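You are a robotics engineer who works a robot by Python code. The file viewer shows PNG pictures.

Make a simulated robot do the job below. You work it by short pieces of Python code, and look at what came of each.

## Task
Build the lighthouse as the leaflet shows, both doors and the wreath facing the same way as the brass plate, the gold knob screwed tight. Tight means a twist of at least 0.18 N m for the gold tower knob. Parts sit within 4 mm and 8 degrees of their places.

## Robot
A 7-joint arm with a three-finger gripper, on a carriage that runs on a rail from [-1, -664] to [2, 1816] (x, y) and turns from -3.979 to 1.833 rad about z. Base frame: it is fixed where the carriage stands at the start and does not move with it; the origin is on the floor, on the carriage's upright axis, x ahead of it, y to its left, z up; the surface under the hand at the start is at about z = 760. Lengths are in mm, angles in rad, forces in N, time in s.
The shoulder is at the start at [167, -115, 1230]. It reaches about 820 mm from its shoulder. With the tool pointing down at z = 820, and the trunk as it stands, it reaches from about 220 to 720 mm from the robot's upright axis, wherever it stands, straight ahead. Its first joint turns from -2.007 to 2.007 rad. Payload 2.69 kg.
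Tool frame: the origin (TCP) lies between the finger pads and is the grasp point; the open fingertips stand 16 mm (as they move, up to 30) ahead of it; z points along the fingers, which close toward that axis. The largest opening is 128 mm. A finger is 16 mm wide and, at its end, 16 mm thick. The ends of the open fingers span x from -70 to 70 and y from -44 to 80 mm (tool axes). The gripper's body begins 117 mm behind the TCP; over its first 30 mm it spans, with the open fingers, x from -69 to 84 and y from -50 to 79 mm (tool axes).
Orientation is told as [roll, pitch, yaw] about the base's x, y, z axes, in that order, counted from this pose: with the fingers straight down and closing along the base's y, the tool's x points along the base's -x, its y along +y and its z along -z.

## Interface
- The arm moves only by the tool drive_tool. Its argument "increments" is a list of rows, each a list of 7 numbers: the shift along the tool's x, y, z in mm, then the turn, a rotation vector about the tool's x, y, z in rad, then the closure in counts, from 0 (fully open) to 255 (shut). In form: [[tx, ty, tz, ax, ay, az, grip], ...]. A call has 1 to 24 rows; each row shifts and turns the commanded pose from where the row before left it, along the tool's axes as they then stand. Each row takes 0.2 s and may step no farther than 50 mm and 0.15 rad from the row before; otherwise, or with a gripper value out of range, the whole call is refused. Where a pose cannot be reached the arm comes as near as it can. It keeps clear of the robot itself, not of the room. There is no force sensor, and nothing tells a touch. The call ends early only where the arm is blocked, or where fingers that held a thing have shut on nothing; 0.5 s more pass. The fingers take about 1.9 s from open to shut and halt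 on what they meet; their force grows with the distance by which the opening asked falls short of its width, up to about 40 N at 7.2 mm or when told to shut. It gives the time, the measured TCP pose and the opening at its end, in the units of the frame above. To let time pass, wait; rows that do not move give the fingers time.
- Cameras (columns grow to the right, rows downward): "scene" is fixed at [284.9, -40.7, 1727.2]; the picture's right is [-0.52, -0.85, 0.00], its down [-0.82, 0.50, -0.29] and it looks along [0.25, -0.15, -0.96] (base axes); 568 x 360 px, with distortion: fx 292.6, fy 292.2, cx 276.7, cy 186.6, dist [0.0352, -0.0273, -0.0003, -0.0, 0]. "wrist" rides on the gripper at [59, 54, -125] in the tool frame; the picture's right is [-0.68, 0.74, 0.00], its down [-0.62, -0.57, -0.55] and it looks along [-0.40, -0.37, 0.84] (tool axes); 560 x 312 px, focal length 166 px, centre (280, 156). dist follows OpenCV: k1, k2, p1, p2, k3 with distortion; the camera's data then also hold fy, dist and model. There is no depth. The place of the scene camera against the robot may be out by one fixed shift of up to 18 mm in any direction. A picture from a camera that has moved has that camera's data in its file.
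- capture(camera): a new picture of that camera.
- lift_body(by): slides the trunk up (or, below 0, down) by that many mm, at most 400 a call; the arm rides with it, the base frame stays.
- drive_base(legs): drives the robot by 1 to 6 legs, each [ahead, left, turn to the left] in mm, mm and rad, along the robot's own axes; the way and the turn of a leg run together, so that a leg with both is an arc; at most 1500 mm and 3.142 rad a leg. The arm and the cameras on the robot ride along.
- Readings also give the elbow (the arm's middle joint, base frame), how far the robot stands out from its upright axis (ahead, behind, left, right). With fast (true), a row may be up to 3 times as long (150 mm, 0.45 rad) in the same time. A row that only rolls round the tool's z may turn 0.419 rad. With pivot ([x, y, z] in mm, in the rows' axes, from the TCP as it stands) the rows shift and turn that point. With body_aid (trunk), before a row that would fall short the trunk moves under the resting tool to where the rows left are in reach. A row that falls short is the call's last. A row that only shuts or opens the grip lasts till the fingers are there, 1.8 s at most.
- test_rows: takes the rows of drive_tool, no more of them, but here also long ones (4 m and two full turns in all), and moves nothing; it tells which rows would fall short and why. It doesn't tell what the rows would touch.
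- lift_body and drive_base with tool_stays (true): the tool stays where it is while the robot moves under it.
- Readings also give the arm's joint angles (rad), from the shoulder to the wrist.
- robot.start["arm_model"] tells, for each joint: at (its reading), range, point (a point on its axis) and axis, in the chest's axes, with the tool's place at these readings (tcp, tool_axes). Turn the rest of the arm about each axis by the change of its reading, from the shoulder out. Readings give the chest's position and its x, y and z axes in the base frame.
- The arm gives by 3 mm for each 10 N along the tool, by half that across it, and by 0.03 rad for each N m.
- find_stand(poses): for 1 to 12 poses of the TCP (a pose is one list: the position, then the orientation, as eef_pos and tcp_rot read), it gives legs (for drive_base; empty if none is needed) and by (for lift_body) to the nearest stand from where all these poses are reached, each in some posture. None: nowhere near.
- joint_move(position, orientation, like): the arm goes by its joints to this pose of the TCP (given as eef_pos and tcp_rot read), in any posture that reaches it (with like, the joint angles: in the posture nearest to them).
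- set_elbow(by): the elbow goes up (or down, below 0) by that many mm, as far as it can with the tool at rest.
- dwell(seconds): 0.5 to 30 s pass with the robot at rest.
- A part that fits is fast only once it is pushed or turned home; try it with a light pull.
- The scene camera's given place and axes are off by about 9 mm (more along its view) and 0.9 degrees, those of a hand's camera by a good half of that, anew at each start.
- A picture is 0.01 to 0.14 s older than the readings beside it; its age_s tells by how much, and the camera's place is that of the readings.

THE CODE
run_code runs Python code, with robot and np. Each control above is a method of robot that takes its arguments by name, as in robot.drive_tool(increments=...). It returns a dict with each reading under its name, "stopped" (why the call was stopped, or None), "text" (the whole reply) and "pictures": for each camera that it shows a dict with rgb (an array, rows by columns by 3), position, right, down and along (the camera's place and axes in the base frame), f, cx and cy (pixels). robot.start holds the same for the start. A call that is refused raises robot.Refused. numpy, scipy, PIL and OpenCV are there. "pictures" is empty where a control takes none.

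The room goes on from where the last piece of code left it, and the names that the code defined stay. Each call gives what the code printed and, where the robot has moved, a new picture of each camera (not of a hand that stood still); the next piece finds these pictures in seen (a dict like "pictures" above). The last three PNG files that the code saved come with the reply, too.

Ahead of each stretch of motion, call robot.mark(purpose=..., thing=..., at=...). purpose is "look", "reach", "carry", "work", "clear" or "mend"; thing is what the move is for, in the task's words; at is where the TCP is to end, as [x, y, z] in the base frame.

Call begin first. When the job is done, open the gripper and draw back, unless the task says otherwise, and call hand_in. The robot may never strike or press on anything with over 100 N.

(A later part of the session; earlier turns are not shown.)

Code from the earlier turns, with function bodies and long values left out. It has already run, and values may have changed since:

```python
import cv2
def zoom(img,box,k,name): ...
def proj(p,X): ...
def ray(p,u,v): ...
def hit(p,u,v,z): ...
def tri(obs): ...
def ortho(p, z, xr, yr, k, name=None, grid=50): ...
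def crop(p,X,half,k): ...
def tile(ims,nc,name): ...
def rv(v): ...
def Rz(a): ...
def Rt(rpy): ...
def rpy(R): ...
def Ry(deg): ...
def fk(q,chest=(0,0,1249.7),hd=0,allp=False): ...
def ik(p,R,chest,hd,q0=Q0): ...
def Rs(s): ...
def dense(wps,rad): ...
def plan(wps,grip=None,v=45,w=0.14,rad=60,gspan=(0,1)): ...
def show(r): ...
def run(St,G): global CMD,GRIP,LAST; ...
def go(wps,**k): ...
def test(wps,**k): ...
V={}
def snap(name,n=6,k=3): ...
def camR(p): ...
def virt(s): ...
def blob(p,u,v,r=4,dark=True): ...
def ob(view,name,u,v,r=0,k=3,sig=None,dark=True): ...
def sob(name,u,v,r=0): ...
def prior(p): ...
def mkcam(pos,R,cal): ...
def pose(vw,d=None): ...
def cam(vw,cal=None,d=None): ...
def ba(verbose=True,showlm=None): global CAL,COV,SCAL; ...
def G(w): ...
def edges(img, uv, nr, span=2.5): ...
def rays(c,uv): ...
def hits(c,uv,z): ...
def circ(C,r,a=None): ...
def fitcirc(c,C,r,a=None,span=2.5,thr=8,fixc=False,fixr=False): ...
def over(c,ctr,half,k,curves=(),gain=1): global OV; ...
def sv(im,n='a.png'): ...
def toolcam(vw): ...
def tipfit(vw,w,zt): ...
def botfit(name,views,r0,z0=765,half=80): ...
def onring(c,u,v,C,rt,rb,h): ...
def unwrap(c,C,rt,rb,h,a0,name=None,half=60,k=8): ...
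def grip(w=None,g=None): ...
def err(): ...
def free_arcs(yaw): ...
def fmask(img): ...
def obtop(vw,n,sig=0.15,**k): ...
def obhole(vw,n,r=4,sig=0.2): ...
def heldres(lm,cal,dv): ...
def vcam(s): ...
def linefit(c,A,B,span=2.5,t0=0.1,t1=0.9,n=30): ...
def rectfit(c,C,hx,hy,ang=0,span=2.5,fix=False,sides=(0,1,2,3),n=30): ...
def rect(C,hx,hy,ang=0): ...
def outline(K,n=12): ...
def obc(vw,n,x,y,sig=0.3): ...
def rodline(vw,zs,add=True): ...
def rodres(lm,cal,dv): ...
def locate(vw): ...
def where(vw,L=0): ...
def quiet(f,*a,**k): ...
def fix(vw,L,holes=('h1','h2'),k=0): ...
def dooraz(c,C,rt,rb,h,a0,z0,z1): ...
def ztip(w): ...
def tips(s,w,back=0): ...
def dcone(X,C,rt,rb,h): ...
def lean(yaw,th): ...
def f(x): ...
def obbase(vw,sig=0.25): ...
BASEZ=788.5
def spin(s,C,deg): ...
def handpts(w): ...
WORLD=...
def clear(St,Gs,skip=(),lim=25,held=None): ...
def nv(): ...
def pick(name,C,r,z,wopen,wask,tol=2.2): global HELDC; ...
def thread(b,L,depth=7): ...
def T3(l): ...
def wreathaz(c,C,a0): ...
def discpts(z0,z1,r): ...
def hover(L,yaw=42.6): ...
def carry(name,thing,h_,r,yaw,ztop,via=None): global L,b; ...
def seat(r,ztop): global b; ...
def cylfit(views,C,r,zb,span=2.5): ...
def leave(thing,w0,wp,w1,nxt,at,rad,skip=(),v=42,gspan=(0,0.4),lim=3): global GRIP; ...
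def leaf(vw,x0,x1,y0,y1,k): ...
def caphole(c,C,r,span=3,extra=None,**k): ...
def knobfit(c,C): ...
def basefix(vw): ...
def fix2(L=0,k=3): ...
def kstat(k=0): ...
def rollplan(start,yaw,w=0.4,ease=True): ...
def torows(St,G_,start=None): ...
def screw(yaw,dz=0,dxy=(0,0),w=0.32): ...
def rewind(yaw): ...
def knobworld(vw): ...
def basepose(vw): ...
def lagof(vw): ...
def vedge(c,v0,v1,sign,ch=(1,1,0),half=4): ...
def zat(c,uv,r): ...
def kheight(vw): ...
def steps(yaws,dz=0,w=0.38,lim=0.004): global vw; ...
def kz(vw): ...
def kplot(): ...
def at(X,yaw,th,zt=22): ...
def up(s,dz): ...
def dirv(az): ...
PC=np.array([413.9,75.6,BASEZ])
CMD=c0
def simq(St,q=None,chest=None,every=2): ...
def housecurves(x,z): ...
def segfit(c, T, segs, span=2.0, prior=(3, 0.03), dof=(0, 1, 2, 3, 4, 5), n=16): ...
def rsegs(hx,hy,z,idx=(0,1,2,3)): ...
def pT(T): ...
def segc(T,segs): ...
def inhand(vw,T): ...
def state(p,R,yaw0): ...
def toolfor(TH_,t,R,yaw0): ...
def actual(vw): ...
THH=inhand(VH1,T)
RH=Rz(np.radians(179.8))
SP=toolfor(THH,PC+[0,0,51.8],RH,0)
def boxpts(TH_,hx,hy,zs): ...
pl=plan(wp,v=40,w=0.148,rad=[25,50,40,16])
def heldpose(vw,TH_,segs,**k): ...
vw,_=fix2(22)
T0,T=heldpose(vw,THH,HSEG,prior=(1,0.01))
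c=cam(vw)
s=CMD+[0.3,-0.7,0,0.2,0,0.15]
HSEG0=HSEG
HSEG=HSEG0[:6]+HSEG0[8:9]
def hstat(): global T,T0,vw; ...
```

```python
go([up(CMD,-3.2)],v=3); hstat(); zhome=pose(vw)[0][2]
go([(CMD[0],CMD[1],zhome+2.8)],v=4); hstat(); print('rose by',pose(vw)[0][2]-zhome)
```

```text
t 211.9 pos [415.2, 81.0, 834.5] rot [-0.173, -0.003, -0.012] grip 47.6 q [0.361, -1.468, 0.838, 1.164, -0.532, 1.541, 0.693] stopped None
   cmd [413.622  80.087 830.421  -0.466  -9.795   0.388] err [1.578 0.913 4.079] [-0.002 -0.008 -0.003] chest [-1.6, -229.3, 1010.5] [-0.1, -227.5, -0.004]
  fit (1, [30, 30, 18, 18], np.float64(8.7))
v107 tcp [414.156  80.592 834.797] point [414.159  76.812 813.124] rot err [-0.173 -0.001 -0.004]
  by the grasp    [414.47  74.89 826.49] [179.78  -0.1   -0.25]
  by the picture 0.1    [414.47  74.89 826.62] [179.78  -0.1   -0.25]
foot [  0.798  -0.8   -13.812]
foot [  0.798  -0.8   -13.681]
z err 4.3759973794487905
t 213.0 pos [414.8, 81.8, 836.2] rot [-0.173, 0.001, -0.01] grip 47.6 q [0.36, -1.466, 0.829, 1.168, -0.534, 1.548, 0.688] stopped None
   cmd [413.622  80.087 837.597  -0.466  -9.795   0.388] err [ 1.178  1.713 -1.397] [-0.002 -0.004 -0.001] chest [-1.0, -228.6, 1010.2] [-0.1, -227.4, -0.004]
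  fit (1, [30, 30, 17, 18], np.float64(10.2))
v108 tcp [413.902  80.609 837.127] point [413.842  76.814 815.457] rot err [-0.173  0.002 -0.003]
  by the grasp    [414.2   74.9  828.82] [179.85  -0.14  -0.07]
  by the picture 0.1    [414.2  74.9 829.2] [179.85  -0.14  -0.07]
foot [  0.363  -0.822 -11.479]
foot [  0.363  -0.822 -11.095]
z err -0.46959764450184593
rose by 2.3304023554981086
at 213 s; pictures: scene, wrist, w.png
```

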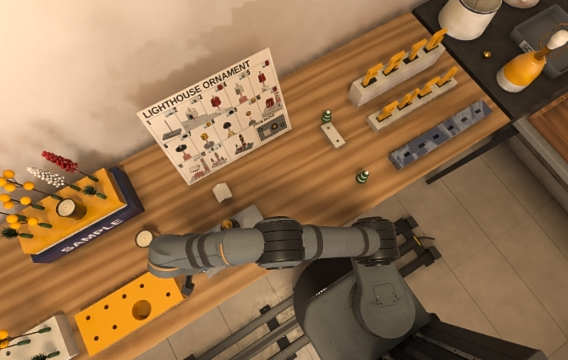

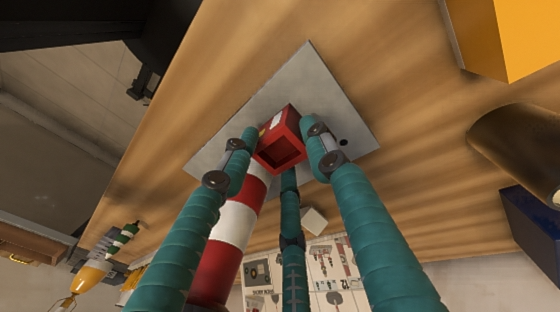

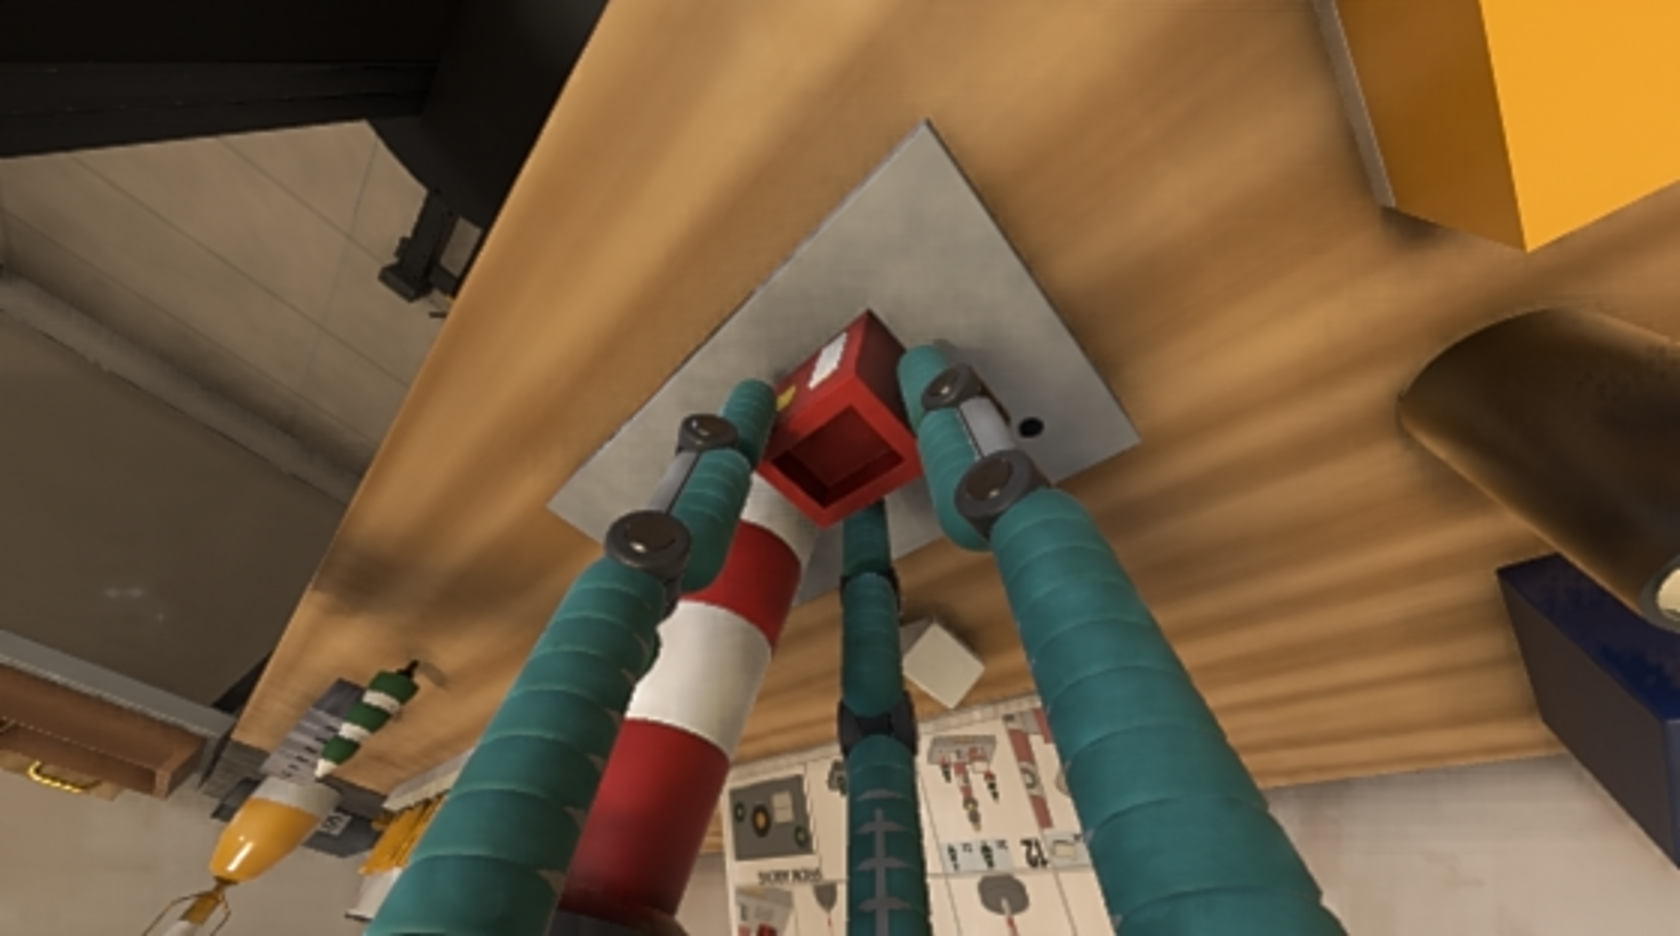

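```python
for v in('v17','v18','v19','v20','v43','v44','v16','v28'):
    c=cam(v); out=[]
    for i in(0,3):
        for hh in((20,25),):
            K=rect(PC-[0,0,13.5],*hh,-0.2); e=linefit(c,K[i],K[(i+1)%4],2.2,0.15,0.85)
            if len(e)<5: continue
            ax=1 if i==0 else 0; d=rays(c,e); X=c['position']+d*((K[i][ax]-c['position'][ax])/d[:,ax:ax+1]); out.append((i,round(float(BASEZ-np.median(X[:,2])),2)))
    print(v,out)
def face(v,T,k=10):
    c=cam(v); y=np.arange(-30,30,1/k)[None,:]; z=np.arange(4,-58,-1/k)[:,None]; X=T[0]+np.stack([19.8+0*y+0*z,y+0*z,z+0*y],-1)@T[1].T; uv=proj(c,X).astype(np.float32)
    im=cv2.remap(c['rgb'],uv[...,0],uv[...,1],cv2.INTER_CUBIC); im=np.ascontiguousarray((255*(im/255.)**.55).astype(np.uint8))
    for q in(0,20,30,36,38,40,52): cv2.line(im,(0,(4+q)*k),(40,(4+q)*k),(0,255,255)); cv2.putText(im,str(q),(0,(4+q)*k-2),0,.5,(0,255,255))
    return im
TH0=(np.array([318.4,-128.8,814.3]),Rz(np.radians(-2.6)))
tile([face(v,TH0) for v in('v9','v8','v7')],3,'a.png')
```

```text
v17 [(0, 10.09), (3, 11.06)]
v18 [(0, 9.66), (3, 11.03)]
v19 [(0, 10.26), (3, 11.65)]
v20 [(0, 11.73), (3, 10.71)]
v43 [(0, 11.87), (3, 17.31)]
v44 [(3, 16.05)]
v16 [(0, 10.49), (3, 11.99)]
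v28 [(0, 11.55), (3, 9.21)]
at 213 s; pictures: a.png
```

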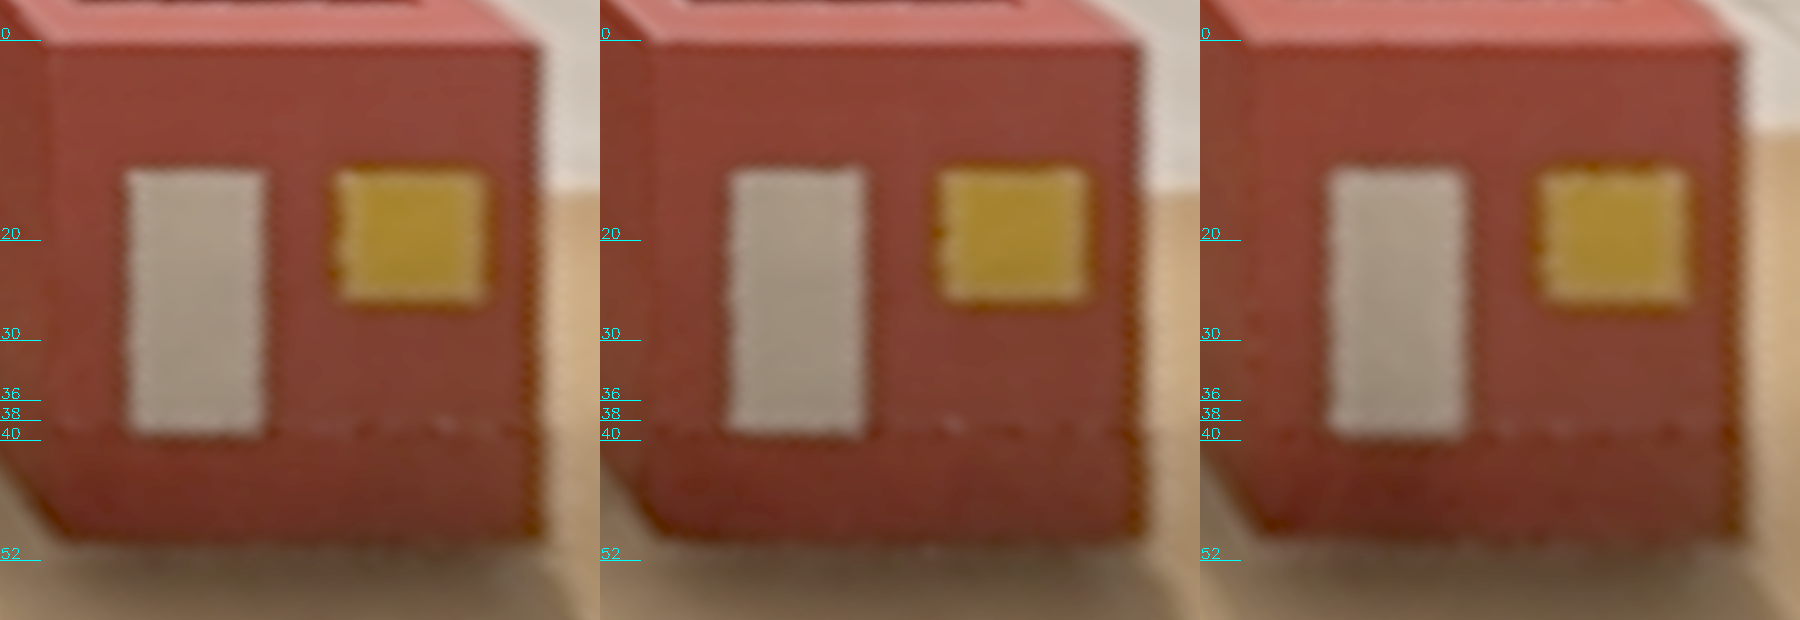

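```python
robot.mark(purpose="work",thing="red cottage with the door",at=[413.6,80.5,835])
go([CMD+[-0.3,0.4,14.5,0,0,0]],grip=G(41),v=8,gspan=(0,0.3))
s=CMD.copy(); s[2]=zhome-9.5
go([up(CMD,-8)],v=4); ez,sl=hstat()
if ez<2:
    go([s],v=5); hstat(); zhome2=pose(vw)[0][2]
    go([(CMD[0],CMD[1],zhome2+2.2)],v=5); hstat(); print('rose by',pose(vw)[0][2]-zhome2)
```

```text
t 214.0 pos [412.9, 81.9, 852.6] rot [-0.171, 0.001, -0.012] grip 47.5 q [0.339, -1.445, 0.799, 1.166, -0.548, 1.59, 0.67] stopped None
   cmd [413.322  80.487 852.097  -0.466  -9.795   0.388] err [-0.422  1.413  0.503] [-0.    -0.004 -0.003] chest [-1.0, -228.7, 1010.3] [-0.1, -227.5, -0.004]
t 215.0 pos [414.8, 81.7, 845.0] rot [-0.173, 0.001, -0.01] grip 47.5 q [0.347, -1.452, 0.813, 1.168, -0.541, 1.567, 0.677] stopped None
   cmd [413.322  80.487 844.097  -0.466  -9.795   0.388] err [1.478 1.213 0.903] [-0.002 -0.004 -0.001] chest [-0.9, -228.7, 1010.3] [-0.1, -227.5, -0.004]
  fit (2, [30, 26, 21, 19], np.float64(40.9))
v109 tcp [415.091  80.575 844.216] point [415.048  76.789 822.545] rot err [-0.173  0.002 -0.   ]
  by the grasp    [415.4   74.87 835.91] [179.99  -0.11  -0.09]
  by the picture 0.1    [415.4   74.87 836.2 ] [179.99  -0.11  -0.09]
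foot [ 1.587 -0.832 -4.392]
foot [ 1.587 -0.832 -4.102]
z err 0.11968823249117122
t 216.3 pos [413.0, 82.4, 835.6] rot [-0.172, -0.005, -0.011] grip 47.5 q [0.353, -1.461, 0.838, 1.169, -0.531, 1.536, 0.698] stopped None
   cmd [413.322  80.487 825.297  -0.466  -9.795   0.388] err [-0.322  1.913 10.303] [-0.001 -0.01  -0.002] chest [-1.7, -229.7, 1010.7] [-0.1, -227.5, -0.004]
  fit (1, [30, 30, 17, 17], np.float64(9.5))
v110 tcp [413.047  81.231 834.694] point [413.077  77.449 813.021] rot err [-0.173 -0.002 -0.004]
  by the grasp    [413.37  75.53 826.39] [179.78  -0.1   -0.32]
  by the picture 0.1    [413.37  75.53 826.76] [179.78  -0.1   -0.32]
foot [ -0.237  -0.165 -13.914]
foot [ -0.237  -0.165 -13.539]
z err 9.39739391896262
t 217.6 pos [413.4, 82.0, 837.6] rot [-0.173, 0.0, -0.01] grip 47.5 q [0.351, -1.459, 0.826, 1.176, -0.531, 1.541, 0.693] stopped None
   cmd [413.322  80.487 836.894  -0.466  -9.795   0.388] err [0.078 1.513 0.706] [-0.002 -0.005 -0.001] chest [-0.8, -228.5, 1010.4] [-0.1, -227.4, -0.004]
  fit (1, [30, 30, 19, 18], np.float64(12.1))
v111 tcp [413.097  81.249 837.032] point [413.057  77.467 815.36 ] rot err [-0.173  0.002 -0.002]
  by the grasp    [413.4   75.55 828.72] [179.87  -0.1   -0.12]
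  by the picture 0.1    [413.4   75.55 829.21] [179.87  -0.1   -0.12]
foot [ -0.39   -0.145 -11.577]
foot [ -0.39   -0.145 -11.087]
z err 0.13838776697707544
rose by 2.338387766977121
at 218 s; pictures: scene, wrist, w.png
```

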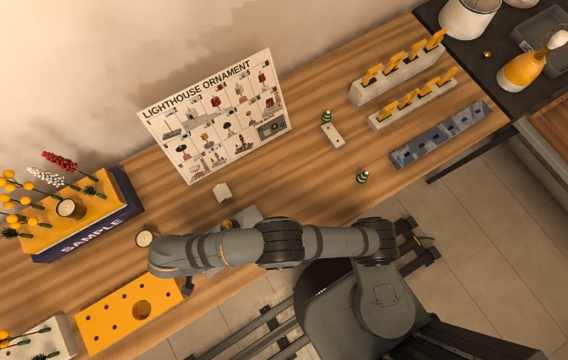

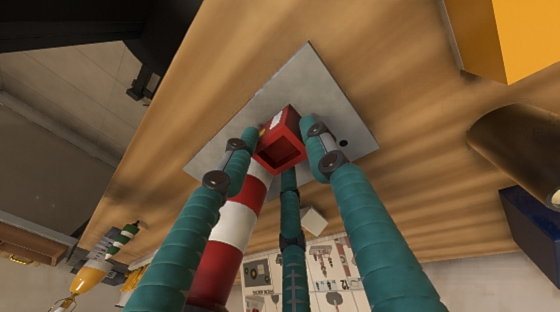

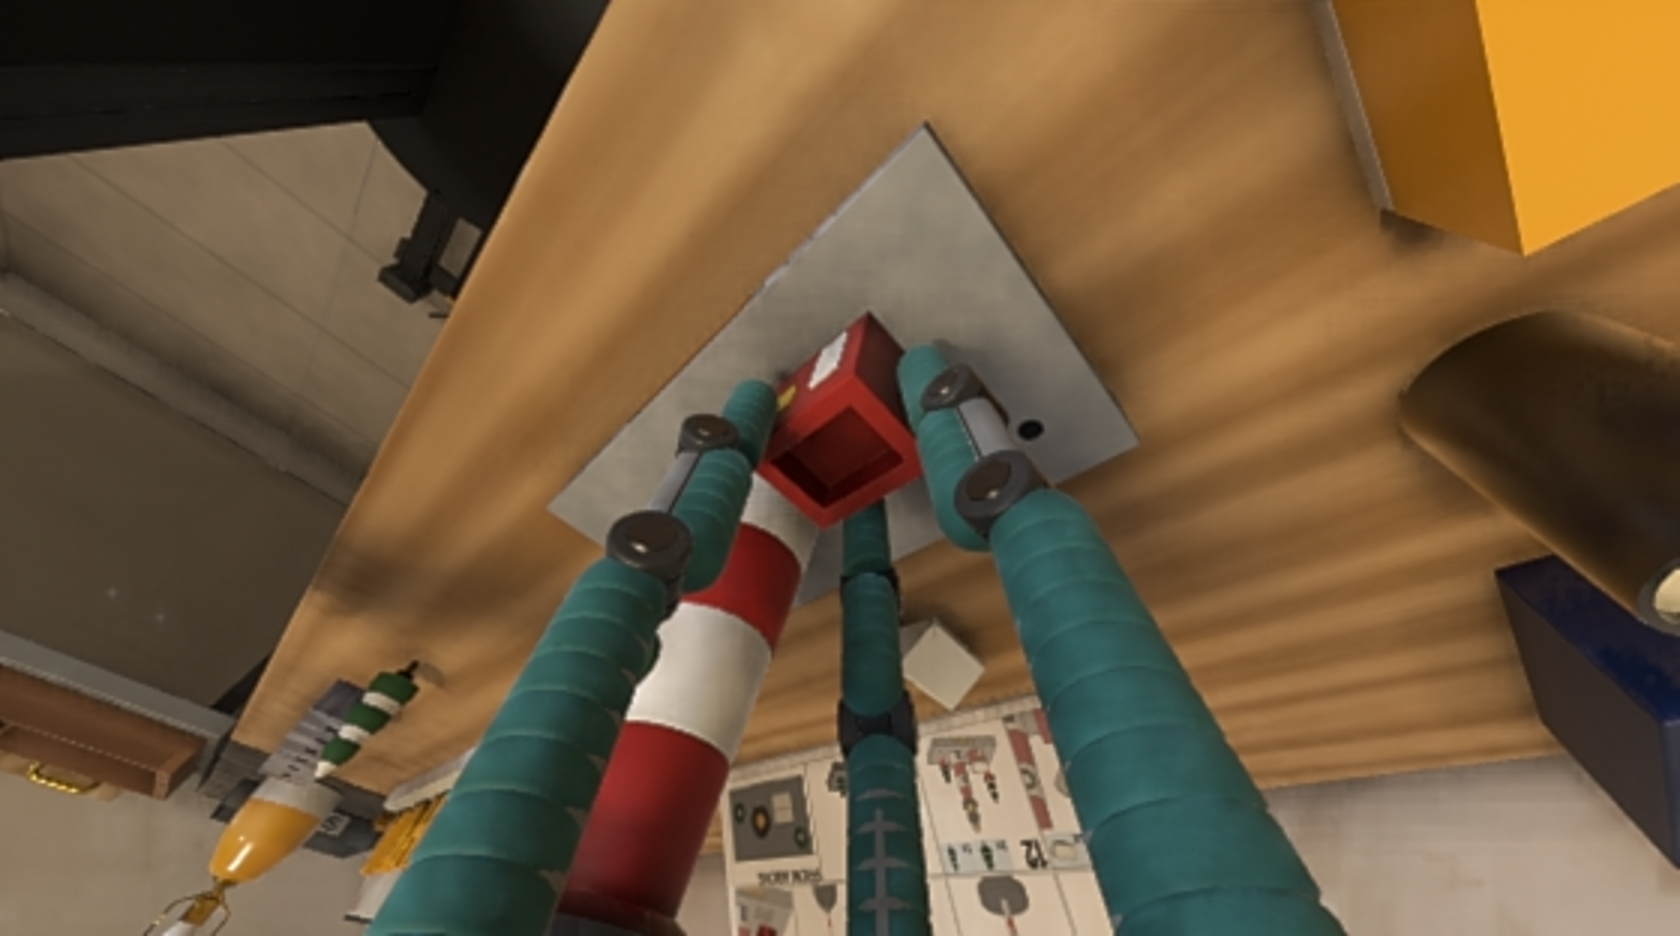

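```python
go([(413.6,80.4,zhome2-2.5)],v=4); quiet(hstat); print(T[0])
robot.mark(purpose="clear",thing="red cottage with the door",at=[420,100,890])
s=up(CMD,2); run(np.array([s]),[G(66)]) if False else grip(66)
vw,_=fix2(22); THOUSE,e,n=segfit(cam(vw),(np.array([413.9,75.6,826.6]),RH),HSEG,dof=(0,1,5)); pT(THOUSE); pT(segfit(cam(vw),THOUSE,HSEG)[0])
E1=T3([('v6',837,687),('v64',1484,689),('v50',1353,732),('v101',251,85),('v0',1510,213)])
E2=T3([('v6',743,681),('v64',1370,729),('v50',1301,777),('v9',747,692),('v0',1520,278)])
R1=T3([('v6',834,746),('v64',1538,749),('v50',1423,770),('v101',196,153),('v0',1602,187)])
R2=T3([('v6',739,742),('v64',1418,786),('v101',3,20),('v9',744,758),('v0',1601,261),('v16',801,626)])
tile([over(cam('v101'),(50,35),45,7,gain=1.3),over(cam('v71'),(232,20),26.25,12,gain=1.3),leaf('v99',5,84,5,84,8)[:630,:630],leaf('v108',5,84,5,84,8)[:630,:630]],2,'a.png')
```

```text
t 218.5 pos [413.6, 81.0, 835.1] rot [-0.171, -0.002, -0.01] grip 47.5 q [0.354, -1.463, 0.831, 1.178, -0.527, 1.532, 0.696] stopped None
   cmd [413.6    80.4   832.194  -0.466  -9.795   0.388] err [0.    0.6   2.906] [-0.    -0.007 -0.001] chest [-1.2, -228.6, 1010.6] [-0.1, -227.4, -0.004]
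[413.277  75.377 826.931]
t 219.3 pos [414.7, 80.6, 832.0] rot [-0.173, -0.002, -0.01] grip 66.1 q [0.358, -1.464, 0.834, 1.18, -0.525, 1.525, 0.698] stopped None
   cmd [413.6    80.4   832.194  -0.466  -9.795   0.388] err [ 1.1    0.2   -0.194] [-0.002 -0.007 -0.001] chest [-0.8, -228.5, 1010.5] [-0.1, -227.5, -0.004]
  fit (0, [30, 30, 15, 16], np.float64(7.0))
v113 tcp [414.083  80.33  832.377] point [414.061  76.554 810.703] rot err [-0.172  0.001 -0.003]
    [413.71  74.99 826.6 ] [179.88   0.     0.  ]
    [413.97  74.86 826.36] [179.57  -0.58   0.64]
[558.2 -45.5 775.2] [array([ 0.1, -0.3]), array([0.3, 0.2]), array([-0.6,  0. ]), array([1.6, 0.2]), array([ 1.3, -0.1])]
[613.6 -47.8 775.7] [array([ 0. , -0.3]), array([ 0.3, -0. ]), array([-0.3,  0.2]), array([-0.2, -0.1]), array([ 0.5, -0.4])]
[559.1 -19.4 796.7] [array([-0.4, -0.1]), array([ 0.4, -0.1]), array([0.5, 0.2]), array([0.4, 0.1]), array([-0.3,  0.2])]
[614.5 -22.6 797.4] [array([-0.5, -0.7]), array([-0. , -0.4]), array([-0.7,  0.7]), array([0.1, 0.1]), array([ 0.6, -0.7]), array([-0.5,  0.3])]
at 219 s; pictures: scene, wrist, w.png, a.png
```

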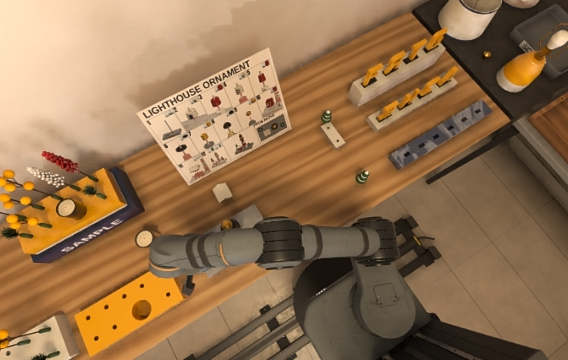

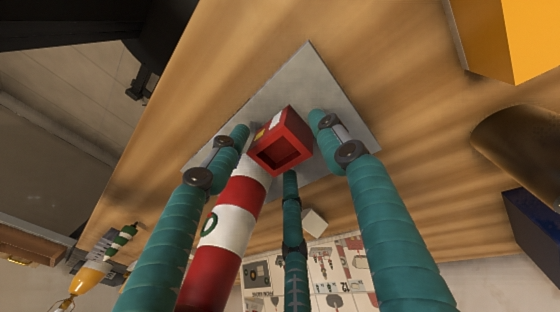

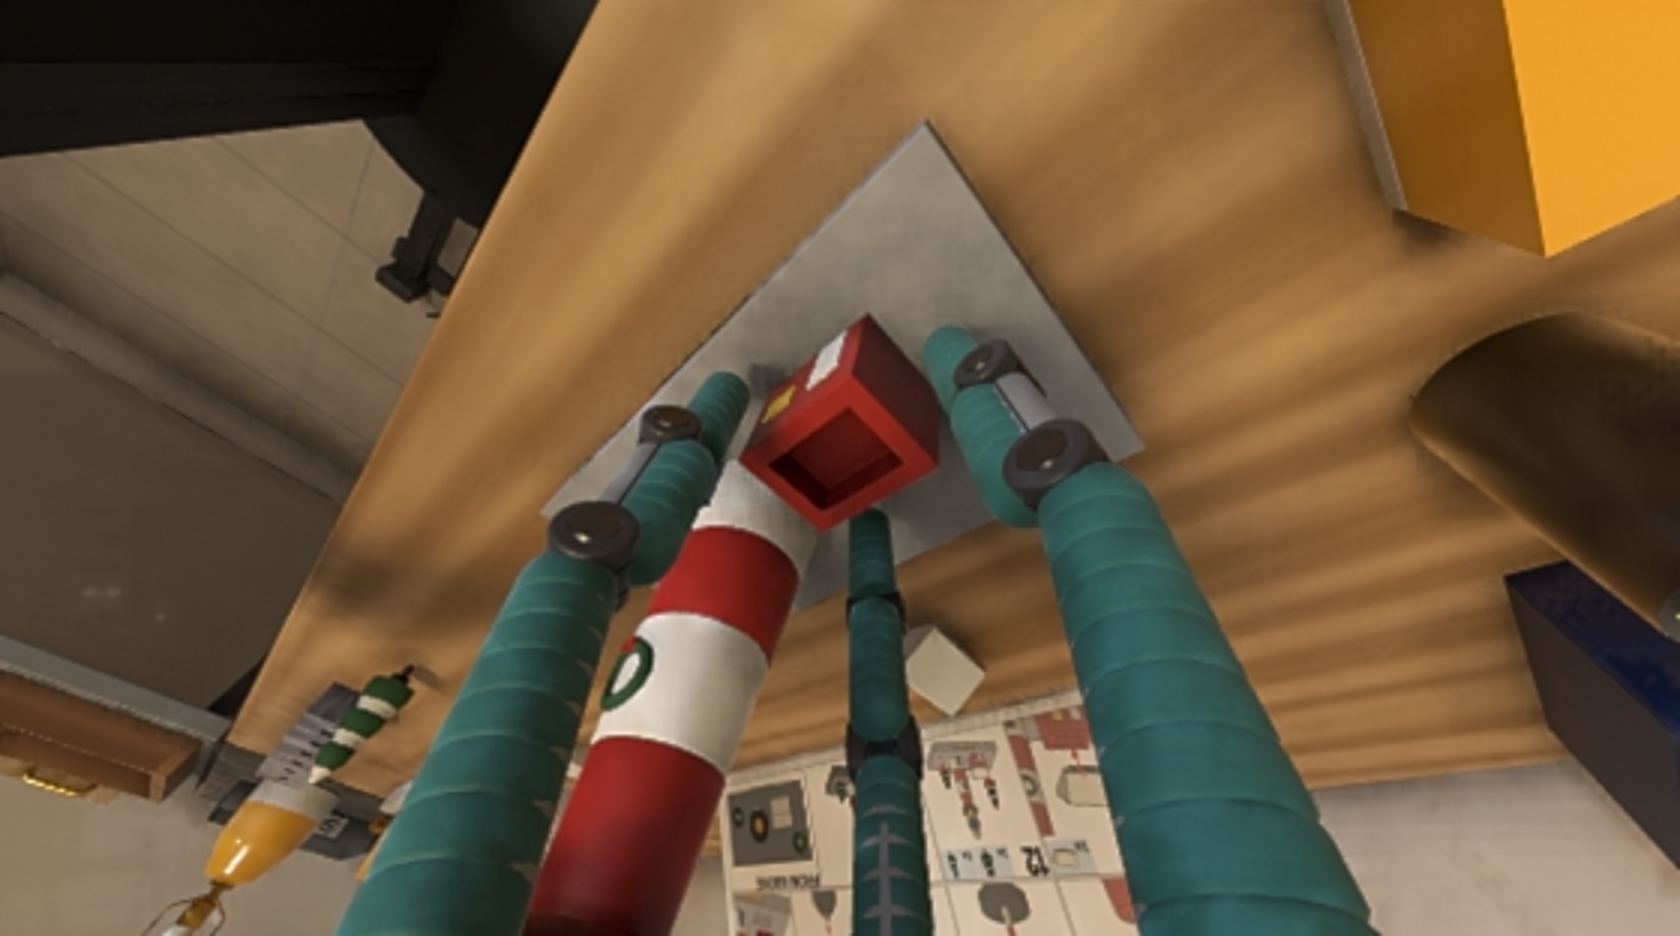

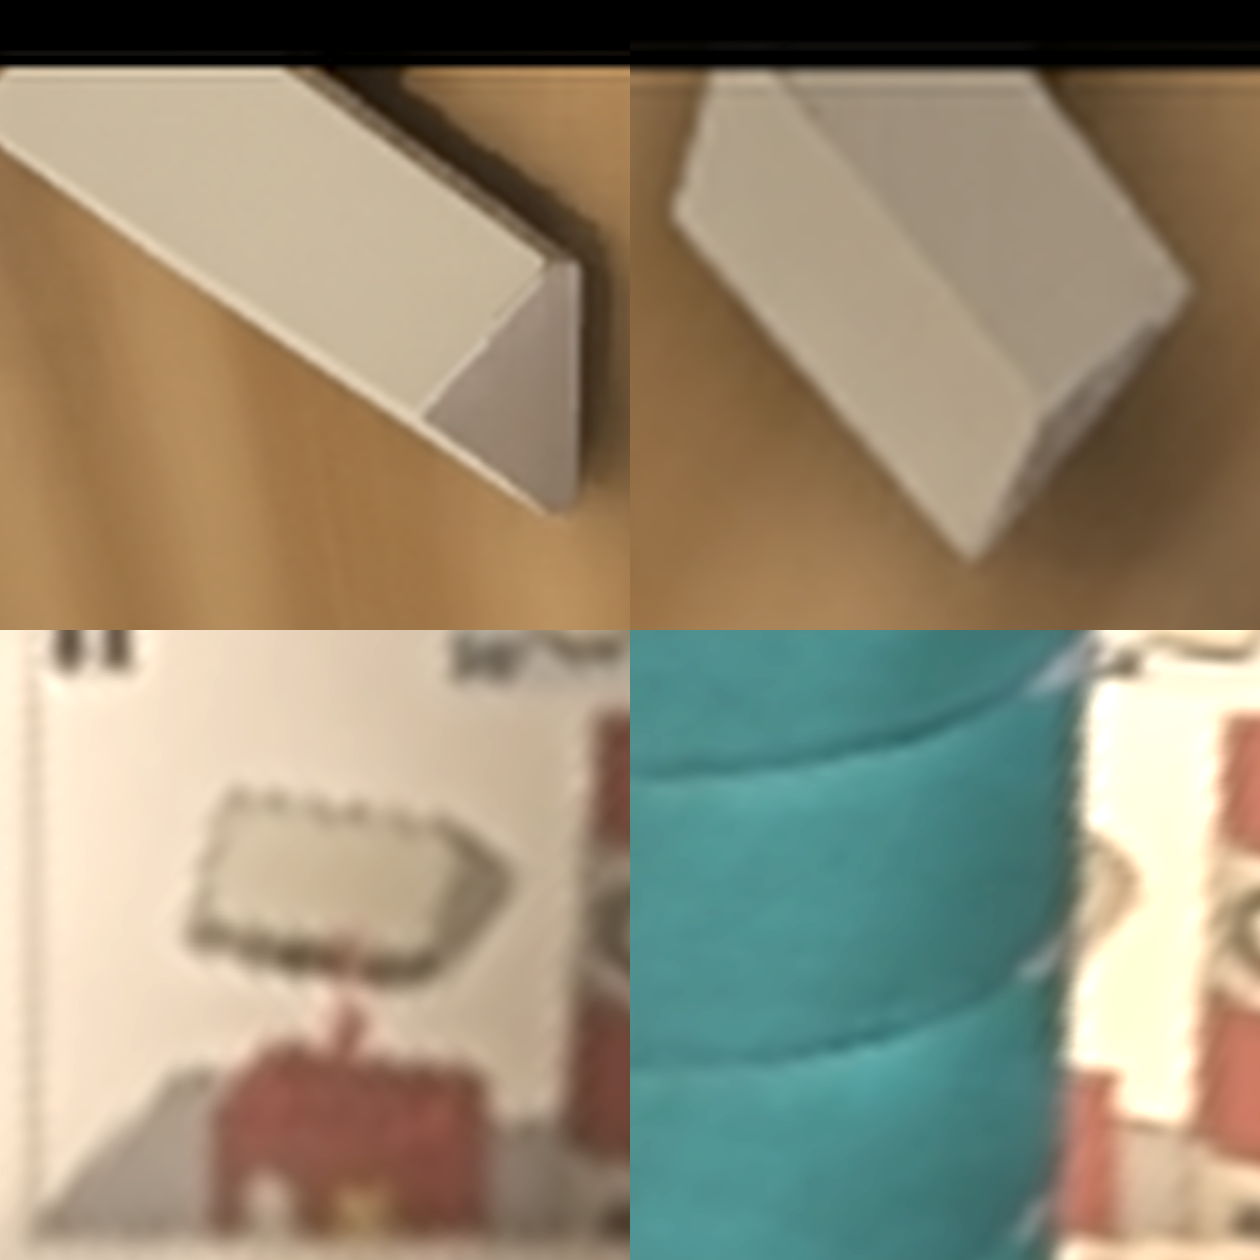

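```python
WORLD['house']=(413.8,75.2,27,788,826.6); WORLD['candle']=(*hit(cam('S'),144,238,850)[:2],32,762,855); print(WORLD['candle'])
RCN=np.array([586.8,-21.0,775.4]); YR=87.2
SR=at([*(RCN-1.9*dirv(YR+90))[:2],773.5],YR,3.5,21.6); print(SR,tips(SR,59))
wp=[(416,92,900,3,-9.8,0),(545,100,905,50,-4,-2),up(SR,85),up(SR,38)]
pl=plan(wp,grip=G(80),v=36,rad=[25,50,25],gspan=(0.3,0.8))
assert clear(*pl)>3
robot.mark(purpose="reach",thing="cottage roof",at=list(map(float,SR[:3])))
run(*pl); vw=nv(); fix(vw,21.6,(),k=3); c=cam(vw)
def roofsegs(a=28,b=25.5,h=21.7):
    return [((-a,-b,0),(a,-b,0)),((-a,b,0),(a,b,0)),((-a,0,h),(a,0,h)),((-a,-b,0),(-a,0,h)),((-a,b,0),(-a,0,h)),((a,-b,0),(a,0,h)),((a,b,0),(a,0,h))]
RSEG=roofsegs(); T,e,n=segfit(c,(RCN,Rz(np.radians(-2.8))),RSEG,dof=(0,1,5)); pT(T); print(e,n)
sv(over(c,RCN,36,12,segc(T,RSEG),gain=1.1))
```

```text
(np.float64(559.7633885069497), np.float64(243.47217876018084), 32, 762, 855)
[587.381 -21.028 795.06   87.2    -0.171  -3.496] [[551.312 -19.264 771.214]
 [605.804 -54.444 774.648]
 [608.977  10.43  774.648]]
15 rows, clearance {'s1': (19.5, 0), 's2': (23.6, 0), 'house': (4.0, 0), 's5': (20.0, 4), 'knob': (20.3, 10)}
t 222.8 pos [587.5, -19.7, 833.8] rot [-0.06, 0.005, 1.519] grip 80.1 q [0.44, -1.086, 0.827, 1.175, -0.407, 1.292, -1.216] stopped None
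   cmd [587.381 -21.028 833.06   87.2    -0.171  -3.496] err [0.119 1.328 0.74 ] [-0.005  0.001 -0.003] chest [-0.8, -228.5, 1010.3] [-0.1, -227.5, -0.004]
v114 tcp [587.527 -20.341 833.619] point [588.822 -20.502 812.059] rot err [-0.007 -0.06  -0.002]
    [586.3  -20.73 775.4 ] [-2.02  0.    0.  ]
0.1 [16, 16, 16, 16, 16, 16, 16]
at 223 s; pictures: scene, wrist, w.png, a.png
```

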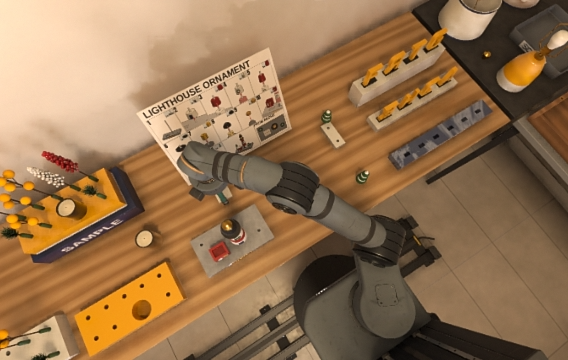

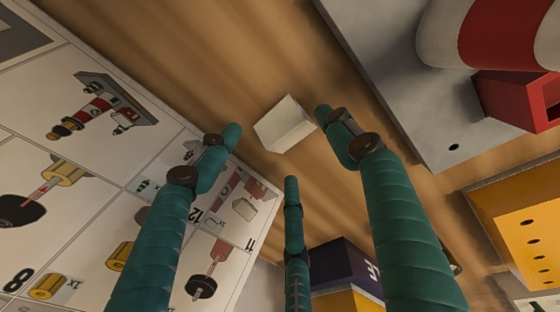

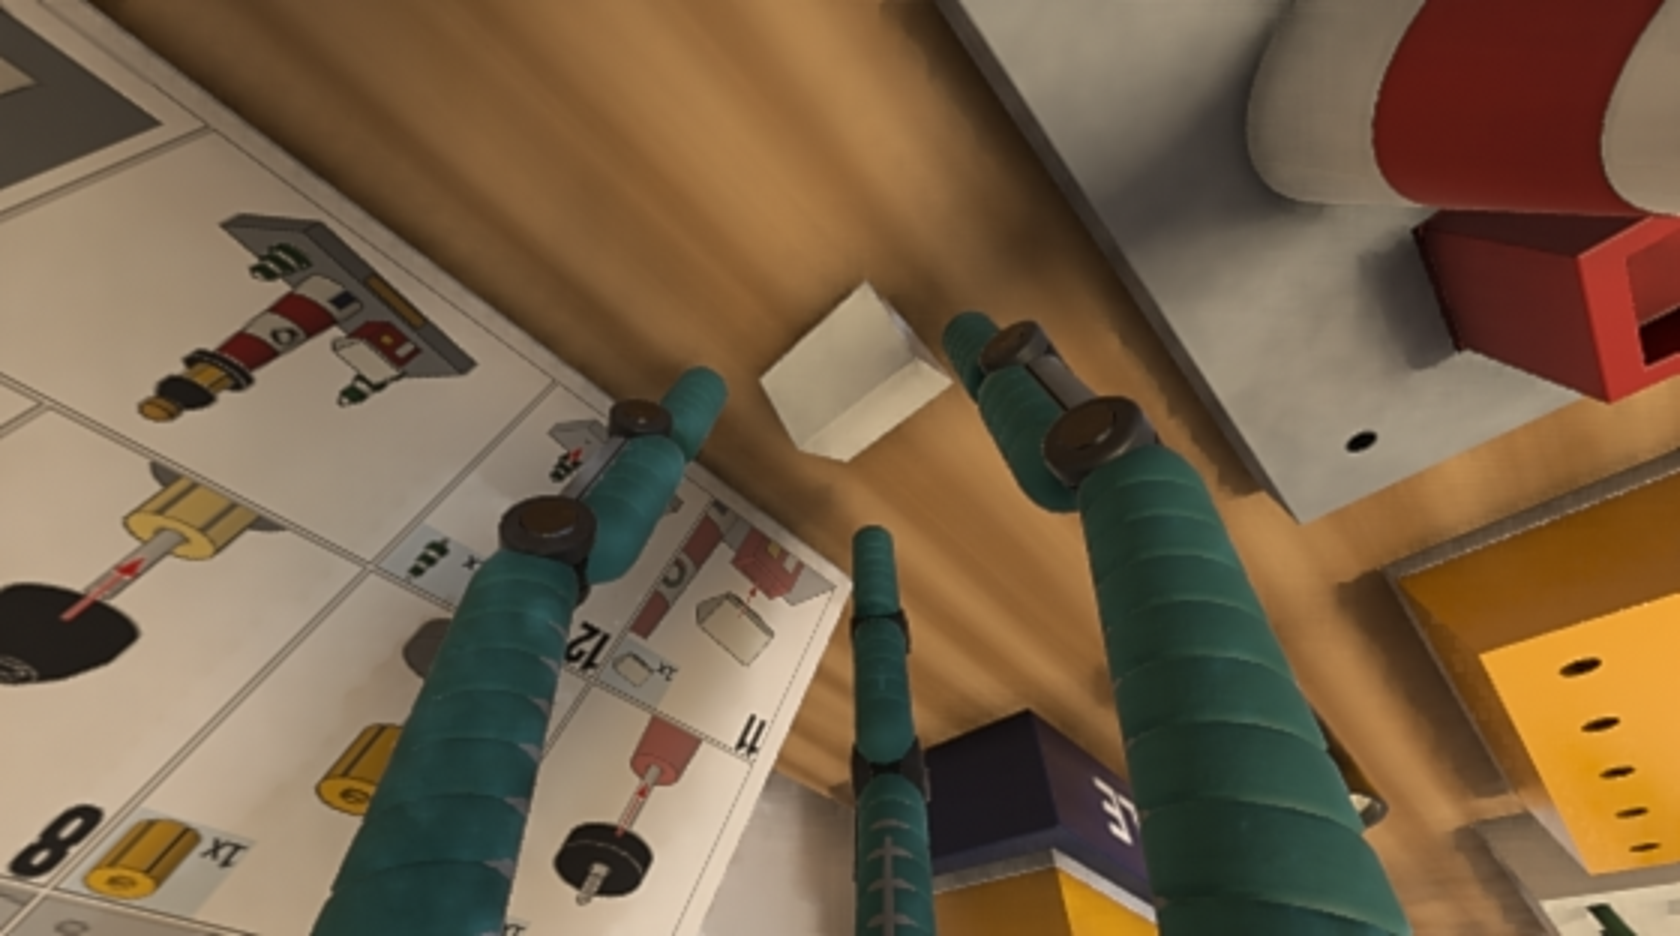

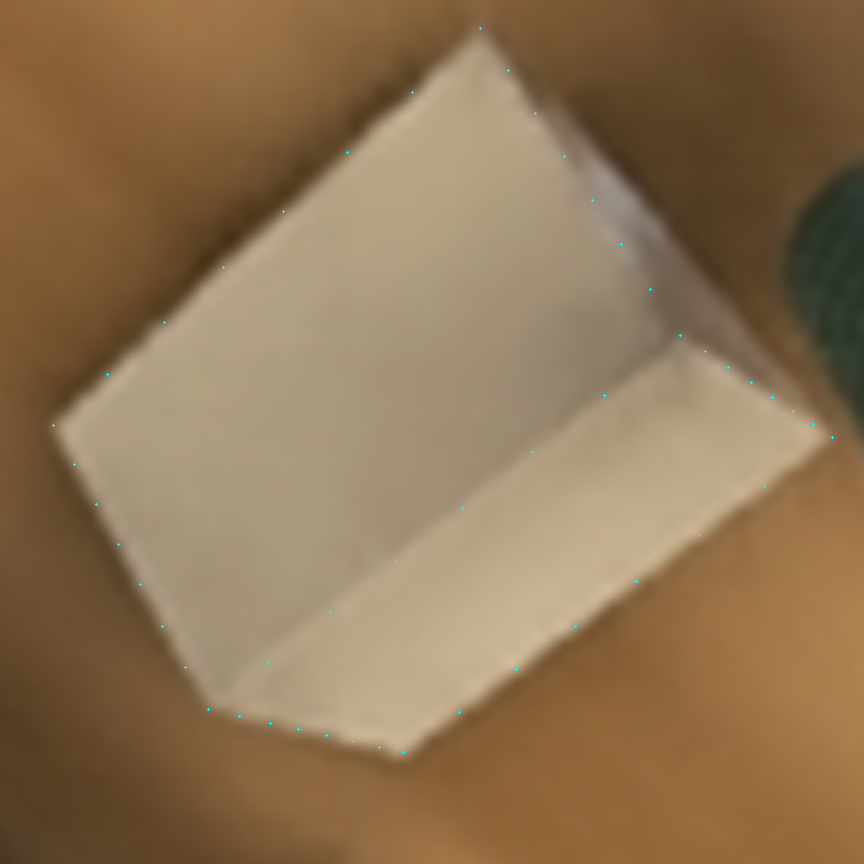

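```python
import inspect
print(RSEG,RCN)
zoom(V['v114']['rgb'],(0,0,560,312),3,'w.png')
p=robot.capture(camera='scene')['pictures']['scene']; zoom(p['rgb'],(0,0,568,360),3,'s.png')
```

```text
[((-28, -25.5, 0), (28, -25.5, 0)), ((-28, 25.5, 0), (28, 25.5, 0)), ((-28, 0, 21.7), (28, 0, 21.7)), ((-28, -25.5, 0), (-28, 0, 21.7)), ((-28, 25.5, 0), (-28, 0, 21.7)), ((28, -25.5, 0), (28, 0, 21.7)), ((28, 25.5, 0), (28, 0, 21.7))] [586.8 -21.  775.4]
at 223 s; pictures: w.png, s.png
```

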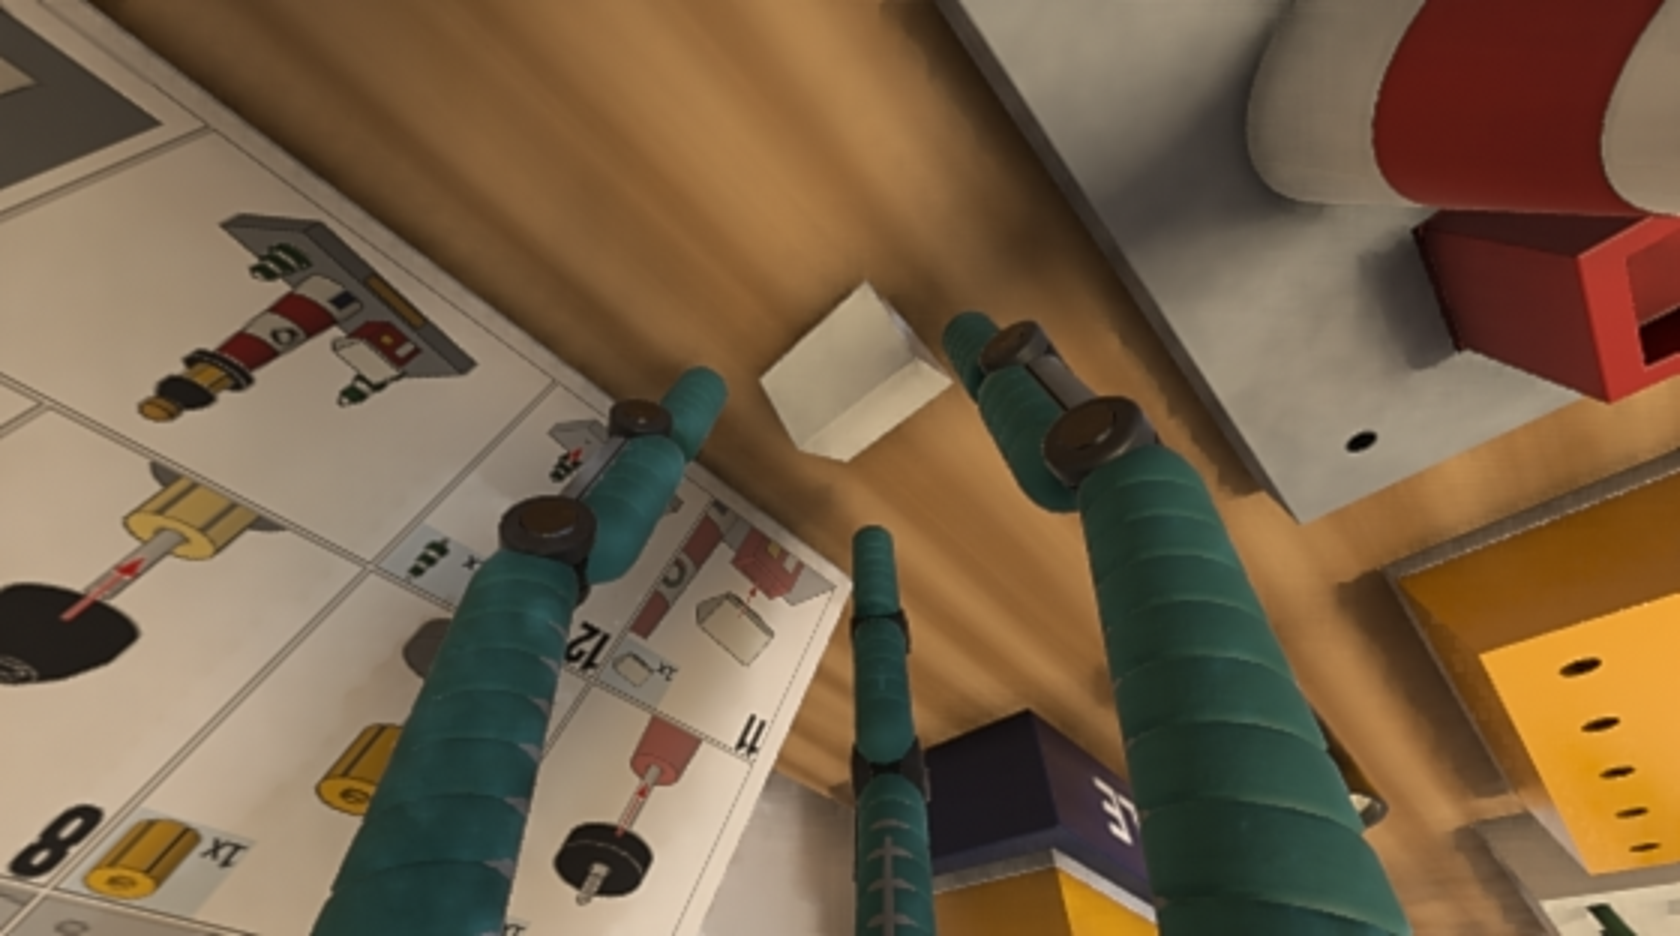

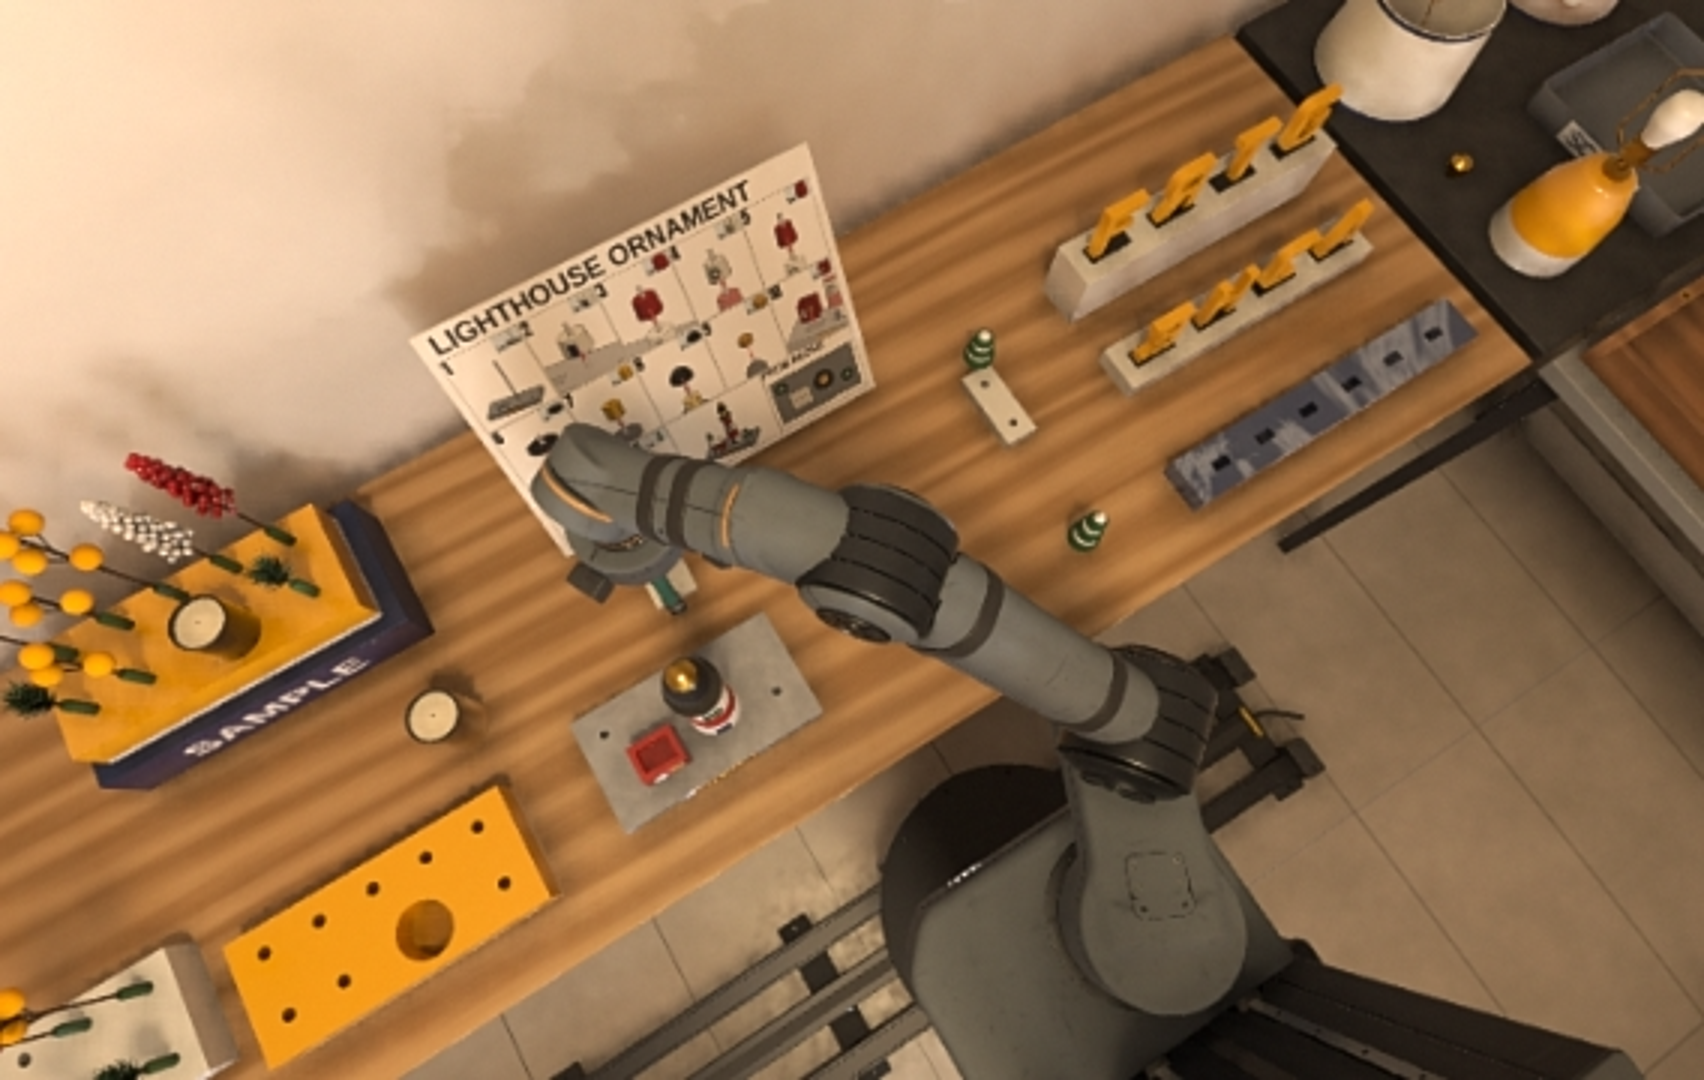

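```python
SR=at([586.3+1.9-0.15,-20.73-0.07-0.7,773.4],88.0,3.5,21.6)
print(SR); print(tips(SR,74)); print(tips(SR,58))
robot.mark(purpose='reach',thing='cottage roof',at=SR[:3].tolist())
pl=plan([SR],grip=G(74),v=18); clear(*pl); run(*pl); print(err())
vw,X=fix2(21.6); print(vw,X)
T2,e,n=segfit(cam(vw),T,RSEG,dof=(0,1,5)); pT(T2); print(e,n)
print(tips(state(*pose(vw),88),60))
```

```text
[586.732 -21.454 794.96   88.     -0.122  -3.498]
[[543.086 -19.93  771.877]
 [609.059 -61.229 775.997]
 [611.78   16.666 775.997]]
[[551.145 -20.211 771.092]
 [605.389 -54.168 774.48 ]
 [607.626   9.879 774.48 ]]
4 rows, clearance {}
t 223.9 pos [587.6, -20.5, 796.9] rot [-0.062, -0.002, 1.534] grip 73.1 q [0.478, -1.126, 0.892, 1.206, -0.365, 1.168, -1.182] stopped None
   cmd [586.732 -21.454 794.96   88.     -0.122  -3.498] err [0.868 0.954 1.94 ] [ 0.002 -0.001 -0.002] chest [-0.8, -228.6, 1010.3] [-0.1, -227.5, -0.004]
[0.868 0.954 1.94 ]
  fit (1, [17, 0, 0, 28], np.float64(2.2))
v115 tcp [587.    -21.639 796.006] point [588.35  -21.695 774.448] rot err [-0.003 -0.063 -0.002]
v115 [588.35  -21.695 774.448]
    [586.72 -20.76 775.4 ] [-1.84  0.    0.  ]
0.1 [16, 16, 16, 16, 16, 16, 16]
[[550.446 -20.304 772.13 ]
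 [606.088 -55.278 775.705]
 [608.504  10.496 775.685]]
at 224 s; pictures: scene, wrist, w.png
```

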